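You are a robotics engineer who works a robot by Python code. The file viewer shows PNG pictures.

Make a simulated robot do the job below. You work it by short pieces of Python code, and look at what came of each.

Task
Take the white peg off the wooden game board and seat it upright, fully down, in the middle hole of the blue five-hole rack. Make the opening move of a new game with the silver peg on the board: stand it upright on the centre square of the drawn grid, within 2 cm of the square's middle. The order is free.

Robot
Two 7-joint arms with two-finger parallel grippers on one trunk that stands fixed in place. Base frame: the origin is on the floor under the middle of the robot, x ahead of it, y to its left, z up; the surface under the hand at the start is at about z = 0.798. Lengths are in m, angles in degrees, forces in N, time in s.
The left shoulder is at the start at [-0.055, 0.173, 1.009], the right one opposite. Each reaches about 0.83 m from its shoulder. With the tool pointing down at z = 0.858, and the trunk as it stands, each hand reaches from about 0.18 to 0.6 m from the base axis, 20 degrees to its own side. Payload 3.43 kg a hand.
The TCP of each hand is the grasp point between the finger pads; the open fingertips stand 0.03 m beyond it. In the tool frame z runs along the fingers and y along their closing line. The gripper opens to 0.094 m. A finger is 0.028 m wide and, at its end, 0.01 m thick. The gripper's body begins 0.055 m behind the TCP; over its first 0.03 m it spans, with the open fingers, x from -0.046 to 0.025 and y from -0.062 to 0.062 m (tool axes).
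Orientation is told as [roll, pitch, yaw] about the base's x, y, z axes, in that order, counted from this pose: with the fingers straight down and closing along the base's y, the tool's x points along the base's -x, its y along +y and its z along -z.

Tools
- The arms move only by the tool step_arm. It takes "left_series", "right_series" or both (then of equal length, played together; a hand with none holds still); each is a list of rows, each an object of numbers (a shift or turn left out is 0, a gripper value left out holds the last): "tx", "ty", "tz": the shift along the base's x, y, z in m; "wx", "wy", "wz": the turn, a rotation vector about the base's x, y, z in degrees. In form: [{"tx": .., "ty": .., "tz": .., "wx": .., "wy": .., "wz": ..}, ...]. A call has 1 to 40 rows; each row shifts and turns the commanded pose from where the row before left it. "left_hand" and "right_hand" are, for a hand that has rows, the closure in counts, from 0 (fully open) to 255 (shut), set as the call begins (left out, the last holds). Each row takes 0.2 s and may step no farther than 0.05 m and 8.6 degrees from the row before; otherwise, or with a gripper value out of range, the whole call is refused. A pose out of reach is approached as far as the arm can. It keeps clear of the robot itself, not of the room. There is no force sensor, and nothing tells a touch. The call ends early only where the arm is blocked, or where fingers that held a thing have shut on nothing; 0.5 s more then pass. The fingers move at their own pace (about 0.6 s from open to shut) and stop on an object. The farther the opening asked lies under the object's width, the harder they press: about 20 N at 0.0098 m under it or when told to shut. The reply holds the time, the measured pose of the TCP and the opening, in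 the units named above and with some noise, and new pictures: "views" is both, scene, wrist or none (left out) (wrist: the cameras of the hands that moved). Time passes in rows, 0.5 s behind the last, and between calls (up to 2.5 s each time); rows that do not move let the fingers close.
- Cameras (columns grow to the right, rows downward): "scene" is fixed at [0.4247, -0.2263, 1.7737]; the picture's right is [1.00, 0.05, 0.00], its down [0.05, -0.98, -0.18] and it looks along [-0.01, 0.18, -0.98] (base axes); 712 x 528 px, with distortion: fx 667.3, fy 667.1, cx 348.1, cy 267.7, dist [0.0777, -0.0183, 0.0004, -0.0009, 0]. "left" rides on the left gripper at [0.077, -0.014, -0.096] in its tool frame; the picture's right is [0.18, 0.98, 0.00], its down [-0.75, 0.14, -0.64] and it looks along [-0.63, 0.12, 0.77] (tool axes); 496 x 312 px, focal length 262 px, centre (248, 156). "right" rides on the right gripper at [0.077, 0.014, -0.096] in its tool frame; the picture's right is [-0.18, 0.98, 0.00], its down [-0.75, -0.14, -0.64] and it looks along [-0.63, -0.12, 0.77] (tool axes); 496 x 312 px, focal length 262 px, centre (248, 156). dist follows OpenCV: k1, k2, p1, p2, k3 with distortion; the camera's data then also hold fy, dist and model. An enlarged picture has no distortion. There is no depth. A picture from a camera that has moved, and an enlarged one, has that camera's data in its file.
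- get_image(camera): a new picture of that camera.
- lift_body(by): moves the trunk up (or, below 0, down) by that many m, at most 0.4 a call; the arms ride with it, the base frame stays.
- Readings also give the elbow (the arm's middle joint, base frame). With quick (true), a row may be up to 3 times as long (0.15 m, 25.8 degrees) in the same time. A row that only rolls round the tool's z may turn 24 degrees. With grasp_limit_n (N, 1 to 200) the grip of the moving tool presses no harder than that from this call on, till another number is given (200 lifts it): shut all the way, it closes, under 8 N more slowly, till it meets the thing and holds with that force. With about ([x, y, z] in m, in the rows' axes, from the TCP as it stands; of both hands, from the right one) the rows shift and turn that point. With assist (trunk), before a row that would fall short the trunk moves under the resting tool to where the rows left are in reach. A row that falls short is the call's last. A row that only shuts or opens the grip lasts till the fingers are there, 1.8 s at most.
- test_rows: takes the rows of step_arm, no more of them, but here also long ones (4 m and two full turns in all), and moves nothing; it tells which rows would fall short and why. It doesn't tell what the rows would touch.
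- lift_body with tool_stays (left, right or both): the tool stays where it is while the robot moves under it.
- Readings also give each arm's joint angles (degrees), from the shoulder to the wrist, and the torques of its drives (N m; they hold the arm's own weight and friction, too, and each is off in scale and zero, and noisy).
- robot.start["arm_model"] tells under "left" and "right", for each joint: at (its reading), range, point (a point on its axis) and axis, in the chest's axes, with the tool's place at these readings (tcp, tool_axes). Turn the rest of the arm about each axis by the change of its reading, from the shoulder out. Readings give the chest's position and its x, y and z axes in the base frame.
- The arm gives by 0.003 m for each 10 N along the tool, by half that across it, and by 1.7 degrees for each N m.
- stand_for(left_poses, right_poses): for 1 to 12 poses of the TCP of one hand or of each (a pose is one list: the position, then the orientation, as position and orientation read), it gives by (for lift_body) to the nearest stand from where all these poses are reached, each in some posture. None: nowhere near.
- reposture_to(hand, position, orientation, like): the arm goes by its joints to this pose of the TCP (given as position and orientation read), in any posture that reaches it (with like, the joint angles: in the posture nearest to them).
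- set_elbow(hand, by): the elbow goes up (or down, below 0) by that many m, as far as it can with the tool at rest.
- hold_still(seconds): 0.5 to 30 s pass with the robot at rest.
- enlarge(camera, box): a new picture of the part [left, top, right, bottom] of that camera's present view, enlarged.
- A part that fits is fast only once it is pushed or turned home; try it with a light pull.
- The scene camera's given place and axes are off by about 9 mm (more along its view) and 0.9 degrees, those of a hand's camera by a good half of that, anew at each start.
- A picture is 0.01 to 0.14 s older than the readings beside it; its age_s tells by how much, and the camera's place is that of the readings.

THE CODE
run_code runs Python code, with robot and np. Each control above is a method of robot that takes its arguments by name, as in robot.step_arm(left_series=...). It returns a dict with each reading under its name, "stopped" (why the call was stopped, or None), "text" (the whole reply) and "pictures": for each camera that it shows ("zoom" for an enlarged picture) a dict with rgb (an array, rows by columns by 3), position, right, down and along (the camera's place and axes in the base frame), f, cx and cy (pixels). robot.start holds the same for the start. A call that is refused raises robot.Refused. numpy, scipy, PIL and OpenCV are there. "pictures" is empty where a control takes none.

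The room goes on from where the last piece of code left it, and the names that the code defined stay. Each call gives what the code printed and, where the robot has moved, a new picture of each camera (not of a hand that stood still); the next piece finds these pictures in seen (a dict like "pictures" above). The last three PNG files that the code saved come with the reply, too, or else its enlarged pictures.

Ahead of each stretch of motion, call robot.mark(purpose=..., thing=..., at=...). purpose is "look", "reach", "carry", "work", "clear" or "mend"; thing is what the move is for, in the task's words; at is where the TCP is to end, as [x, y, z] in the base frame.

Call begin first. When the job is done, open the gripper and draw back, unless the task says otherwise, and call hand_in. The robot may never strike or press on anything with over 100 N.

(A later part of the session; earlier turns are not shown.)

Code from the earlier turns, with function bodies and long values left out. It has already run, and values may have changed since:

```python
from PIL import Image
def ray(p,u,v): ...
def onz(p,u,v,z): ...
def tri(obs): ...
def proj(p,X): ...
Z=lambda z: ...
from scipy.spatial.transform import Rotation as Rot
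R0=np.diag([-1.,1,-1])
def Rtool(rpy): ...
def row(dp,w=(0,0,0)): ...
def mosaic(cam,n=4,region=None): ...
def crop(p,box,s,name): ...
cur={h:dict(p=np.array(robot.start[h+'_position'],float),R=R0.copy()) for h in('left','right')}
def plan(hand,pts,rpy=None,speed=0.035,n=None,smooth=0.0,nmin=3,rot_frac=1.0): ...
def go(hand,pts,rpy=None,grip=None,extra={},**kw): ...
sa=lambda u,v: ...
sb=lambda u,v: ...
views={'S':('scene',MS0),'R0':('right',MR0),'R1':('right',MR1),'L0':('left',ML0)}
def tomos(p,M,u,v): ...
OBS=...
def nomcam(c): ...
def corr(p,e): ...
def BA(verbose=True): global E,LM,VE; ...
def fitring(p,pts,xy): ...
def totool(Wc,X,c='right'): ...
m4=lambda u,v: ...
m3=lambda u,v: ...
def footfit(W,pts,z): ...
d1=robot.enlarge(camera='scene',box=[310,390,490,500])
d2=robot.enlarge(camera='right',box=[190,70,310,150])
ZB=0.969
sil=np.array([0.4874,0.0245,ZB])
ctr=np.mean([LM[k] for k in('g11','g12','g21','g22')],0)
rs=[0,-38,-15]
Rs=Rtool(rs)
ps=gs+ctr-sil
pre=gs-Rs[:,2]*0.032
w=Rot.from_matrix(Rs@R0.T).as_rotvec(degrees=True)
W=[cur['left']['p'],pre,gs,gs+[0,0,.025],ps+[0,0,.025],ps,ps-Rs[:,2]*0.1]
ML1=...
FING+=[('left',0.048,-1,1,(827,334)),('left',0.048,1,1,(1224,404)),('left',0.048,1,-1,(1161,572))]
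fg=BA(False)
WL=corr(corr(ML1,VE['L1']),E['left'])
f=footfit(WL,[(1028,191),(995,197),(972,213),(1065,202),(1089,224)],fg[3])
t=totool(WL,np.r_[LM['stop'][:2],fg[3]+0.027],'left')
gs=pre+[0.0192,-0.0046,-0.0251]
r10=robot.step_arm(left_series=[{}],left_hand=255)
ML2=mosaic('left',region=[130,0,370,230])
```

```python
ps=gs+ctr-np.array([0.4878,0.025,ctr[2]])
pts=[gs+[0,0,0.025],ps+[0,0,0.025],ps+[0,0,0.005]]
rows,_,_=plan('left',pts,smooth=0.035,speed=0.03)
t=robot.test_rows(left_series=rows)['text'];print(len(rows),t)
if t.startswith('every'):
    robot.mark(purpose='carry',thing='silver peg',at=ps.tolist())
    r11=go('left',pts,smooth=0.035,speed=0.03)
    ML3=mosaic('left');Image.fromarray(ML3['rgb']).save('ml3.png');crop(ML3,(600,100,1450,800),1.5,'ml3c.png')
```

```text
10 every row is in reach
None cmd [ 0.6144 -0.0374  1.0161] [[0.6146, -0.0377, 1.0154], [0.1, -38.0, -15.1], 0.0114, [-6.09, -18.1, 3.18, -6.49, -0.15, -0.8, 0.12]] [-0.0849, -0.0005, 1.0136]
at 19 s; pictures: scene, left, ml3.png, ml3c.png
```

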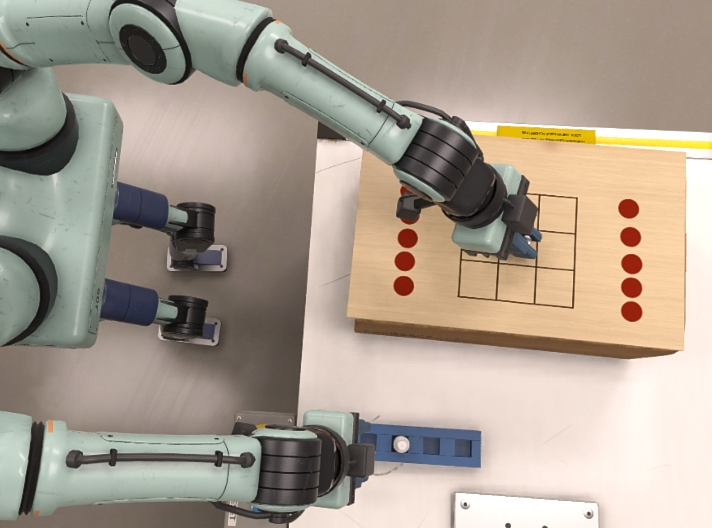

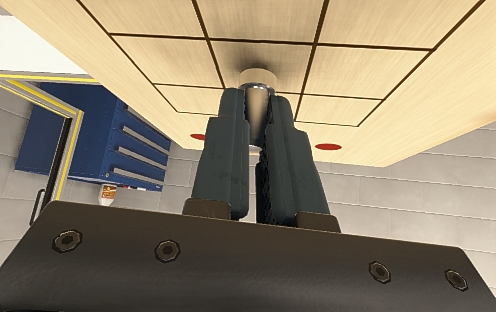

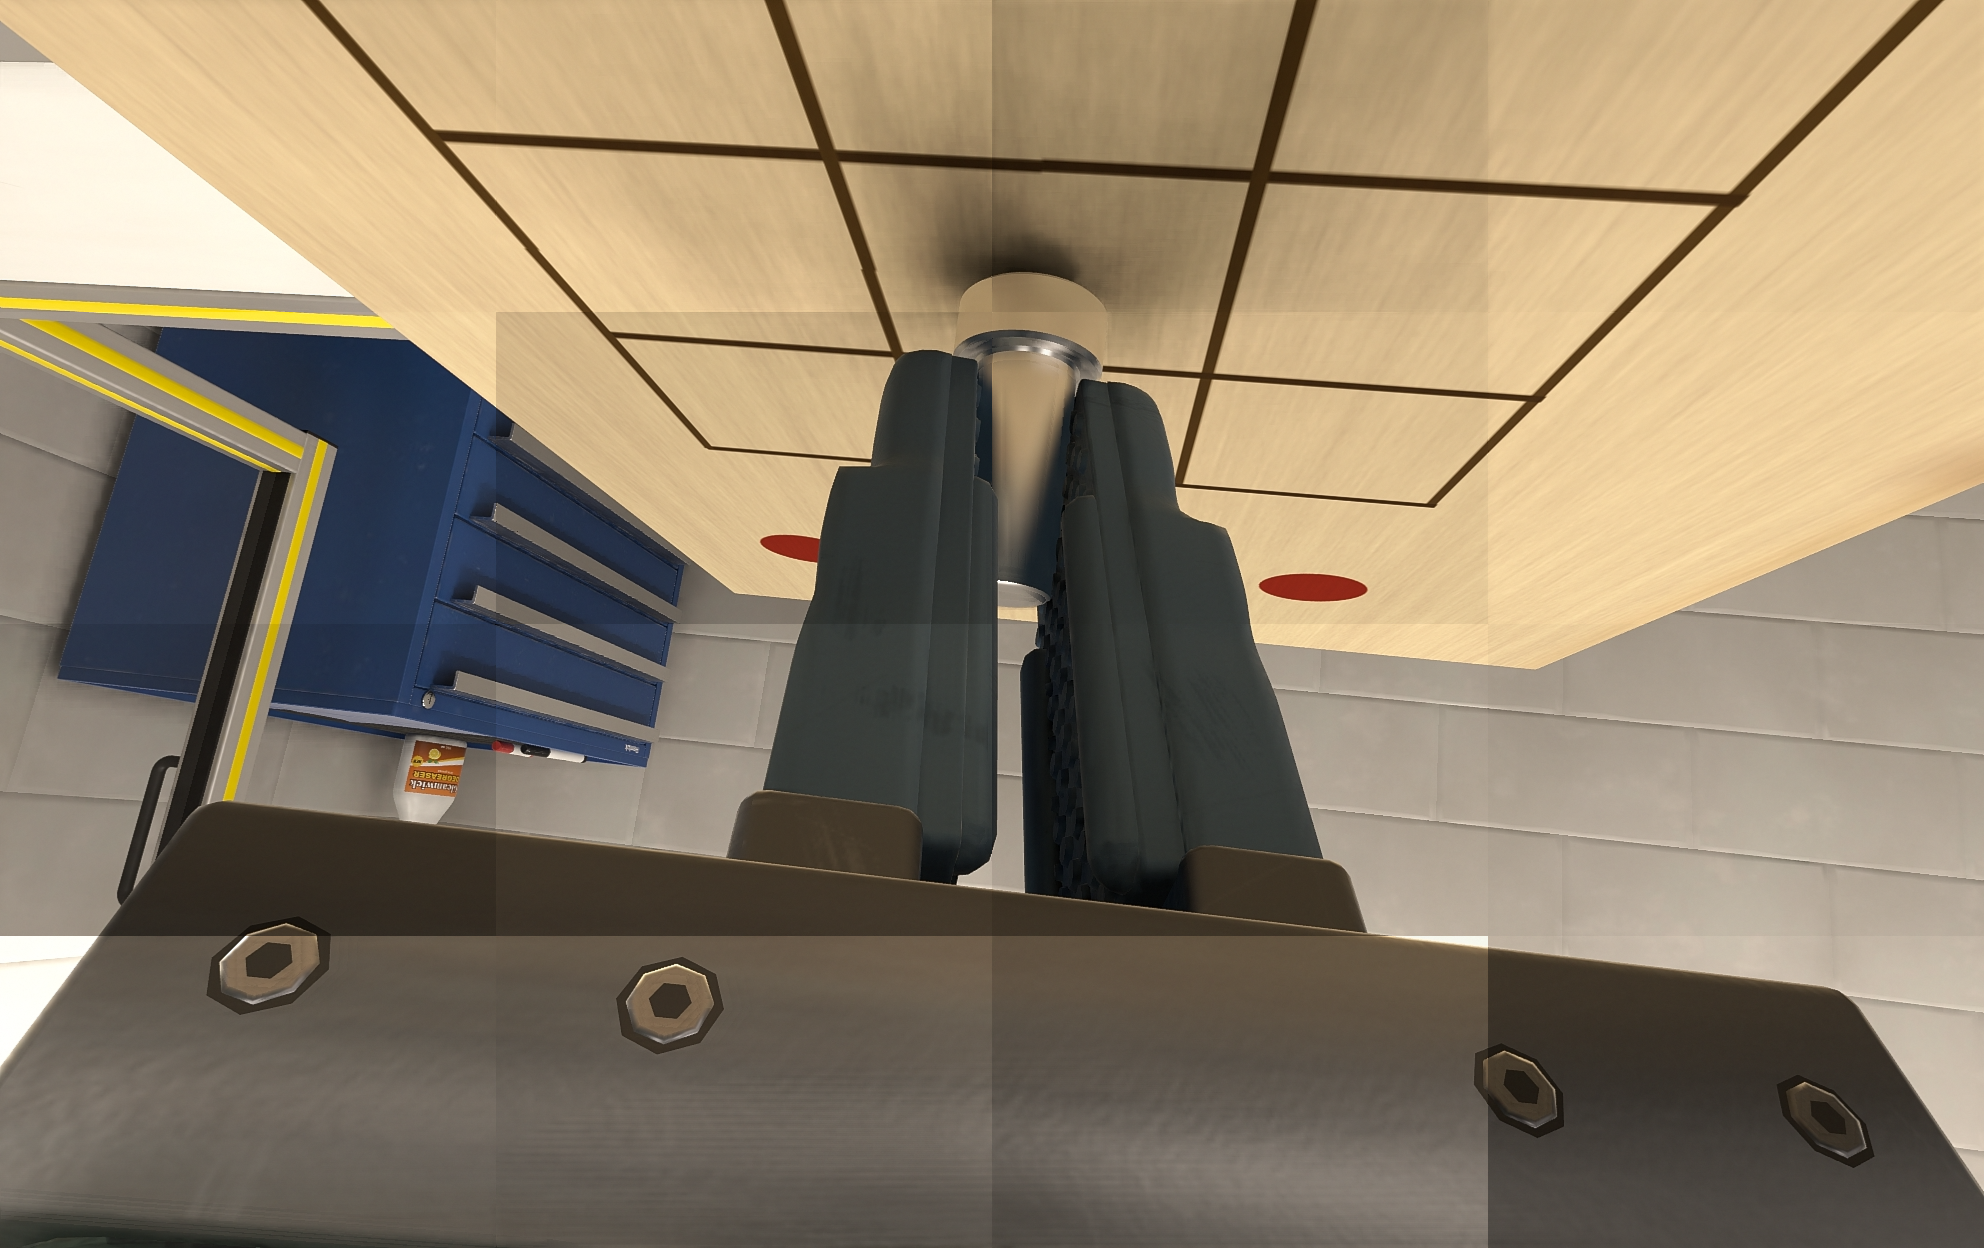

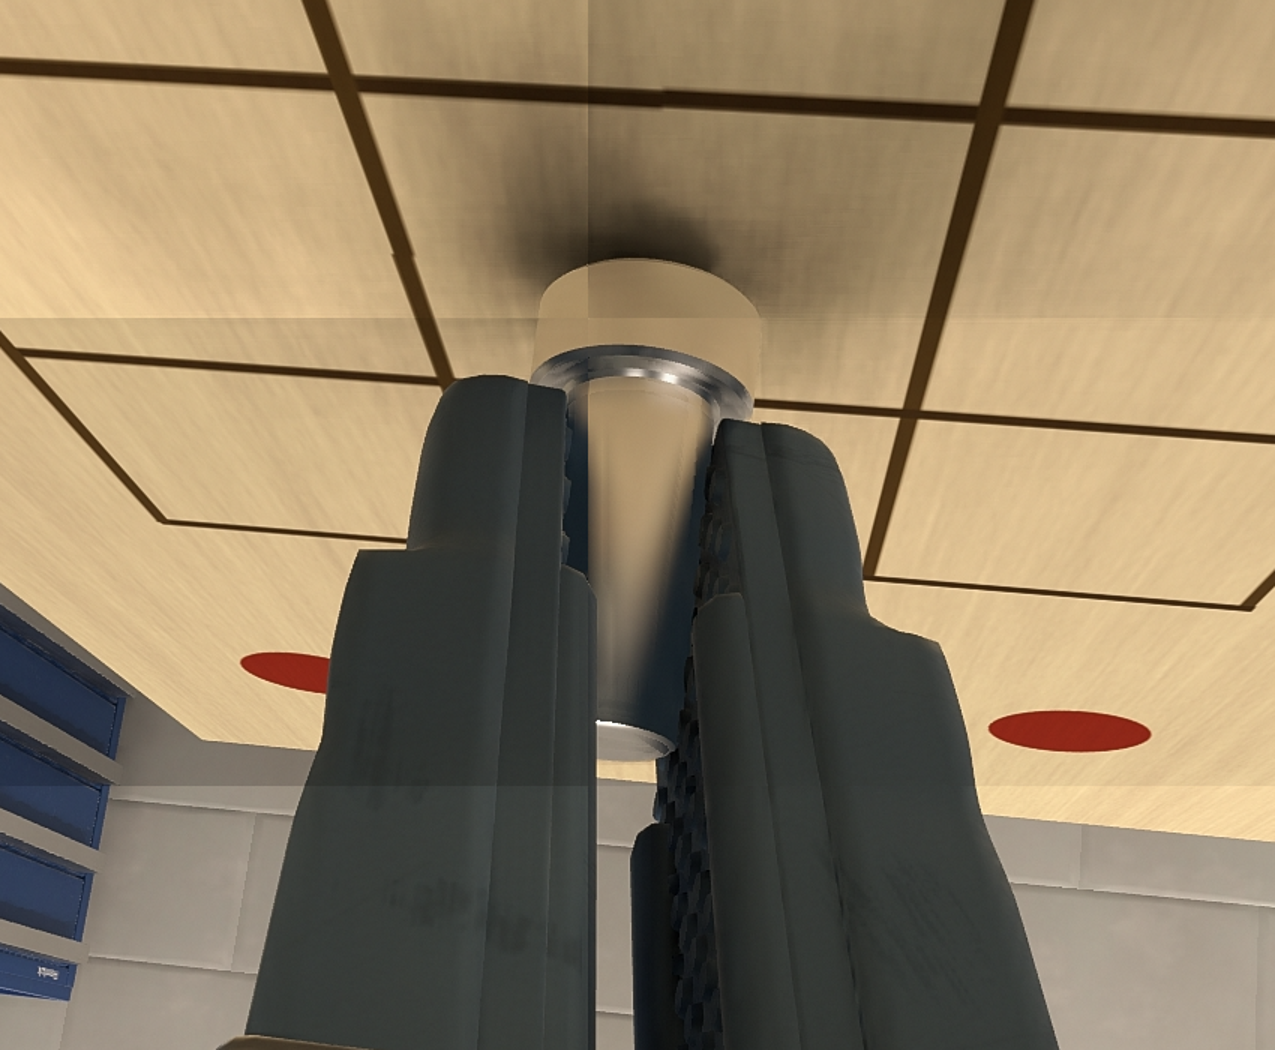

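```python
robot.mark(purpose='carry',thing='silver peg',at=ps.tolist())
r12=go('left',[ps+[0.0003,0.0003,-0.0002]],n=3)
ML4=mosaic('left',region=[130,0,370,230]);crop(ML4,(600,100,1450,800),1.5,'ml4.png')
```

```text
None cmd [ 0.6147 -0.0371  1.0109] [[0.6149, -0.0369, 1.0114], [0.2, -38.1, -15.1], 0.0114, [-5.92, -17.86, 3.31, -6.57, -0.1, -0.79, 0.12]] [-0.0849, -0.0005, 1.0136]
at 20 s; pictures: scene, left, ml4.png
```

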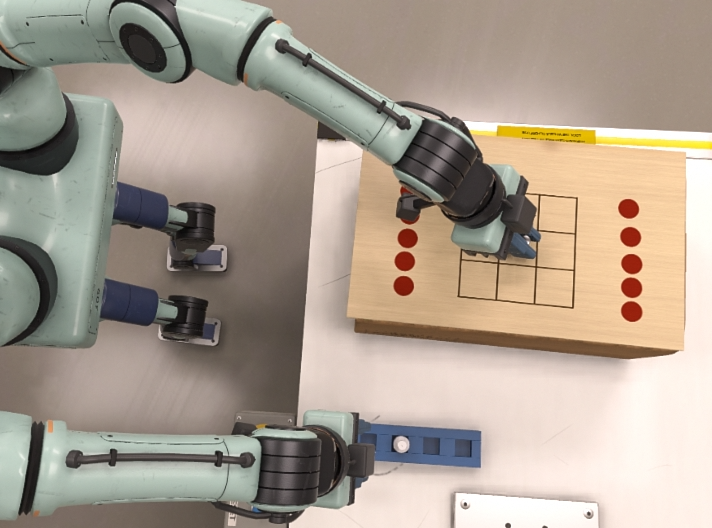

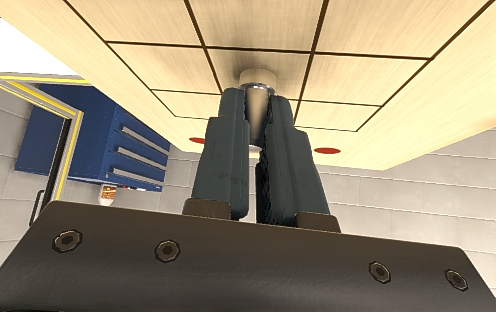

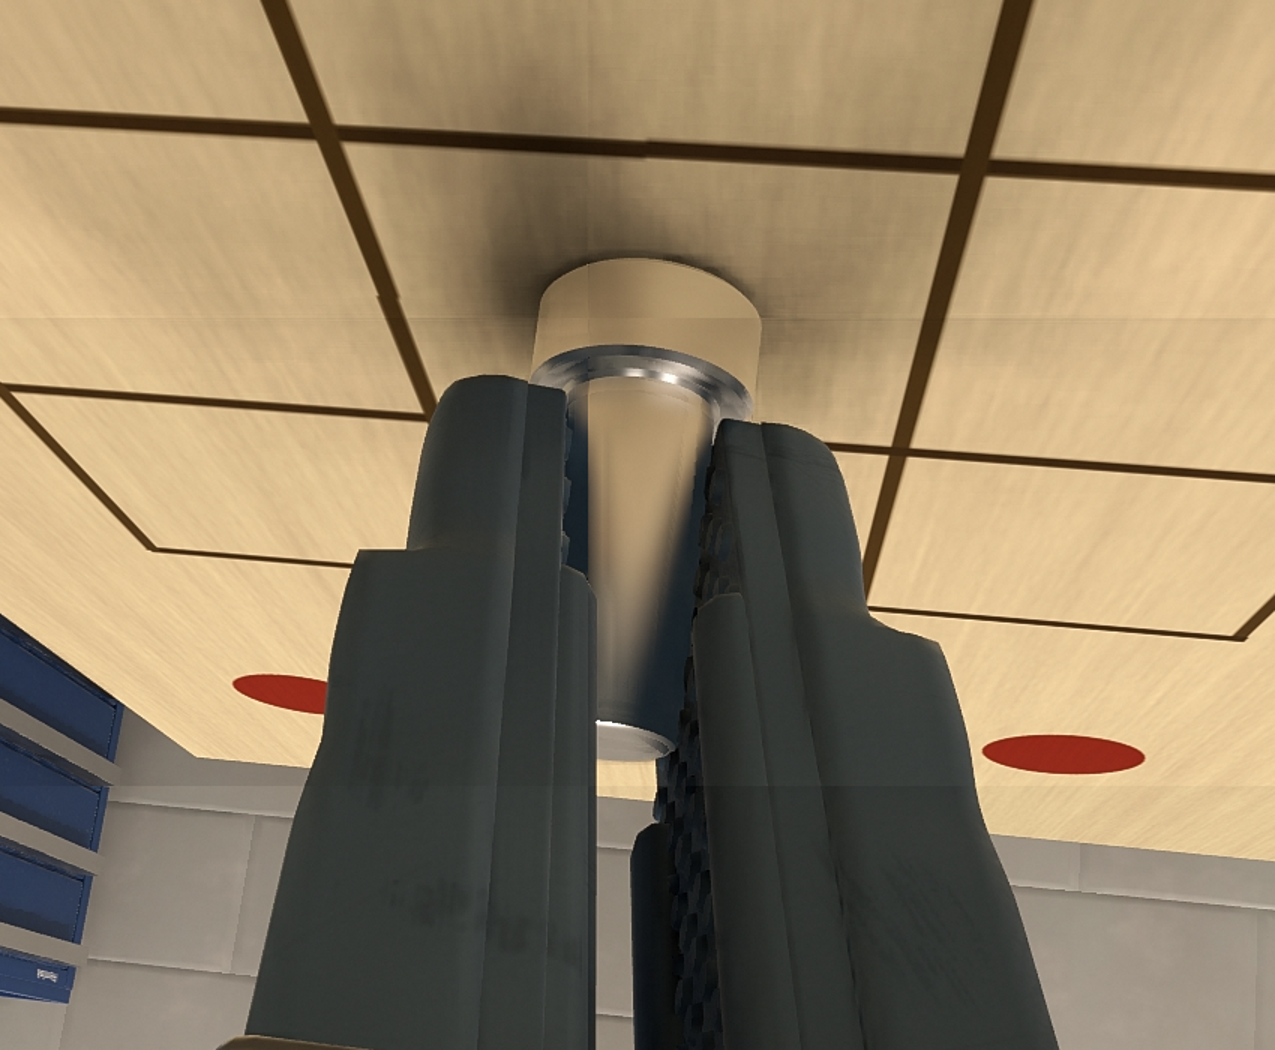

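```python
bk=cur['left']['p']-Rs[:,2]*0.13+[-0.03,0.015,0]
rows,_,_=plan('left',[bk],speed=0.035)
t=robot.test_rows(left_series=rows)['text'];print(t)
if t.startswith('every'):
    robot.mark(purpose='clear',thing='silver peg',at=bk.tolist())
    r=robot.step_arm(left_series=[{}],left_hand=120);print(r['left_finger_gap'],r['left_position'])
    r13=go('left',[bk],speed=0.035,grip=0)
    e1=robot.enlarge(camera='scene',box=[470,212,570,286])
    u,v=proj(corr(robot.get_image(camera='left')['pictures']['left'],E['left']),ctr+[0,0,0.015])
    e2=robot.enlarge(camera='left',box=[int(u-60),max(0,int(v-38)),int(u+60),int(v+38)])
    e3=robot.enlarge(camera='right',box=[206,30,306,93])
```

```text
every row is in reach
0.0496 [0.615, -0.0367, 1.0115]
None cmd [ 0.5074 -0.0014  1.1133] [[0.5075, -0.0013, 1.1123], [0.2, -38.1, -15.0], 0.0935, [-4.7, -12.28, 3.94, -6.84, -0.12, -0.57, 0.12]] [-0.0849, -0.0005, 1.0136]
at 22 s; pictures: scene, left, 267_zoom.png, 269_zoom.png, 270_zoom.png
```

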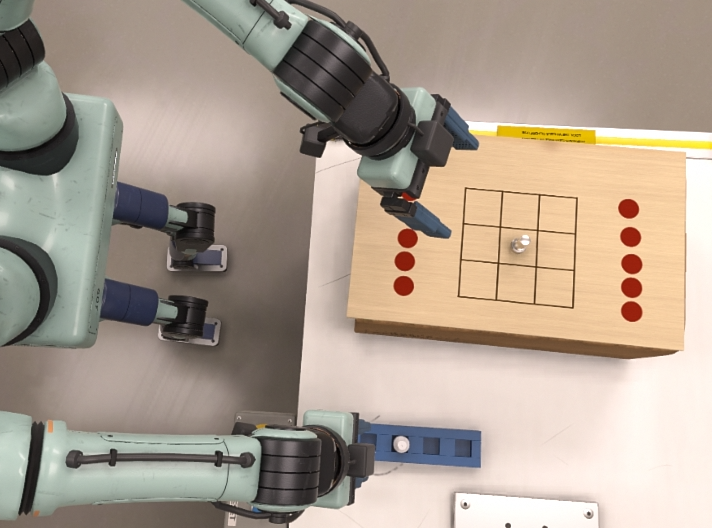

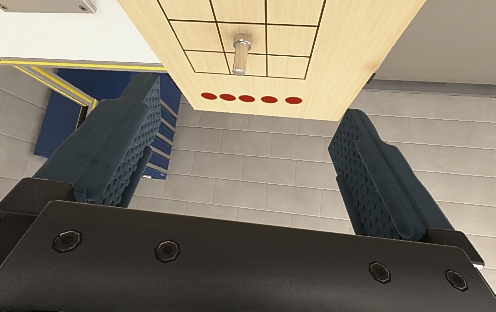

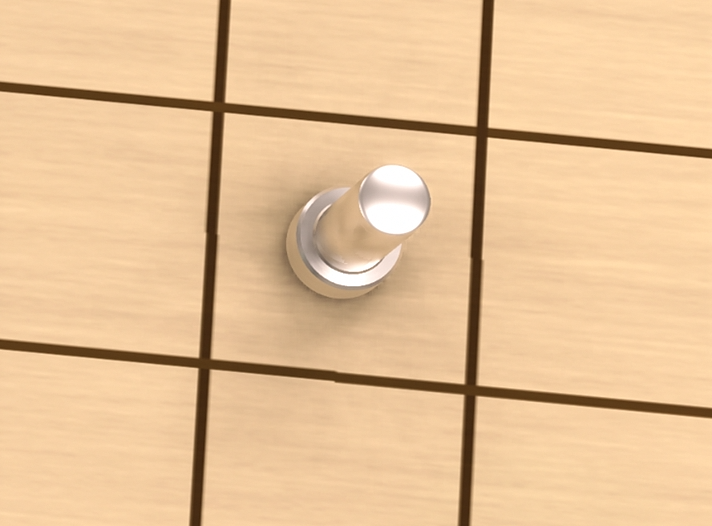

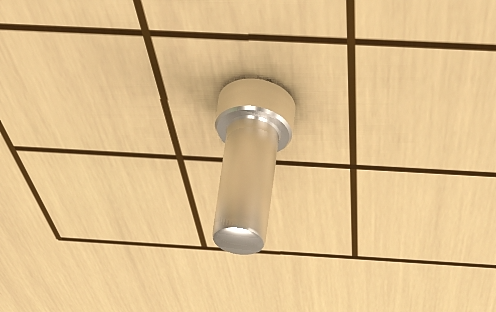

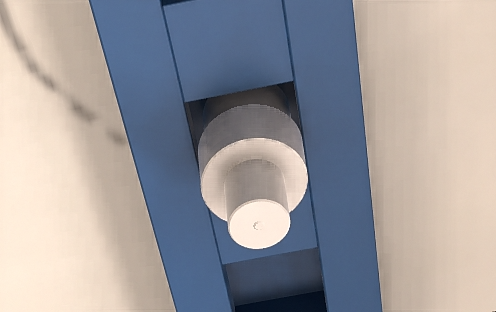

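```python
Sx=corr(Z(e1),E['scene'])
m=np.mean([onz(Sx,*p,0.969) for p in[(219,107),(482,132),(470,390),(204,364)]],0)
b=onz(Sx,339,246,0.969);top=tri([(Sx,395,199),(corr(Z(e2),E['left']),238,241)])
print(m,b,np.linalg.norm(b-m),top)
```

```text
[ 0.6258 -0.0402  0.969 ] [ 0.6249 -0.04    0.969 ] 0.0008767288627745534 (array([ 0.625 , -0.0401,  1.0066]), [0.0002, 0.0002])
at 22 s; pictures: none, as the robot has not moved
```

Request:
hand_in()

```text
Handed in.
```

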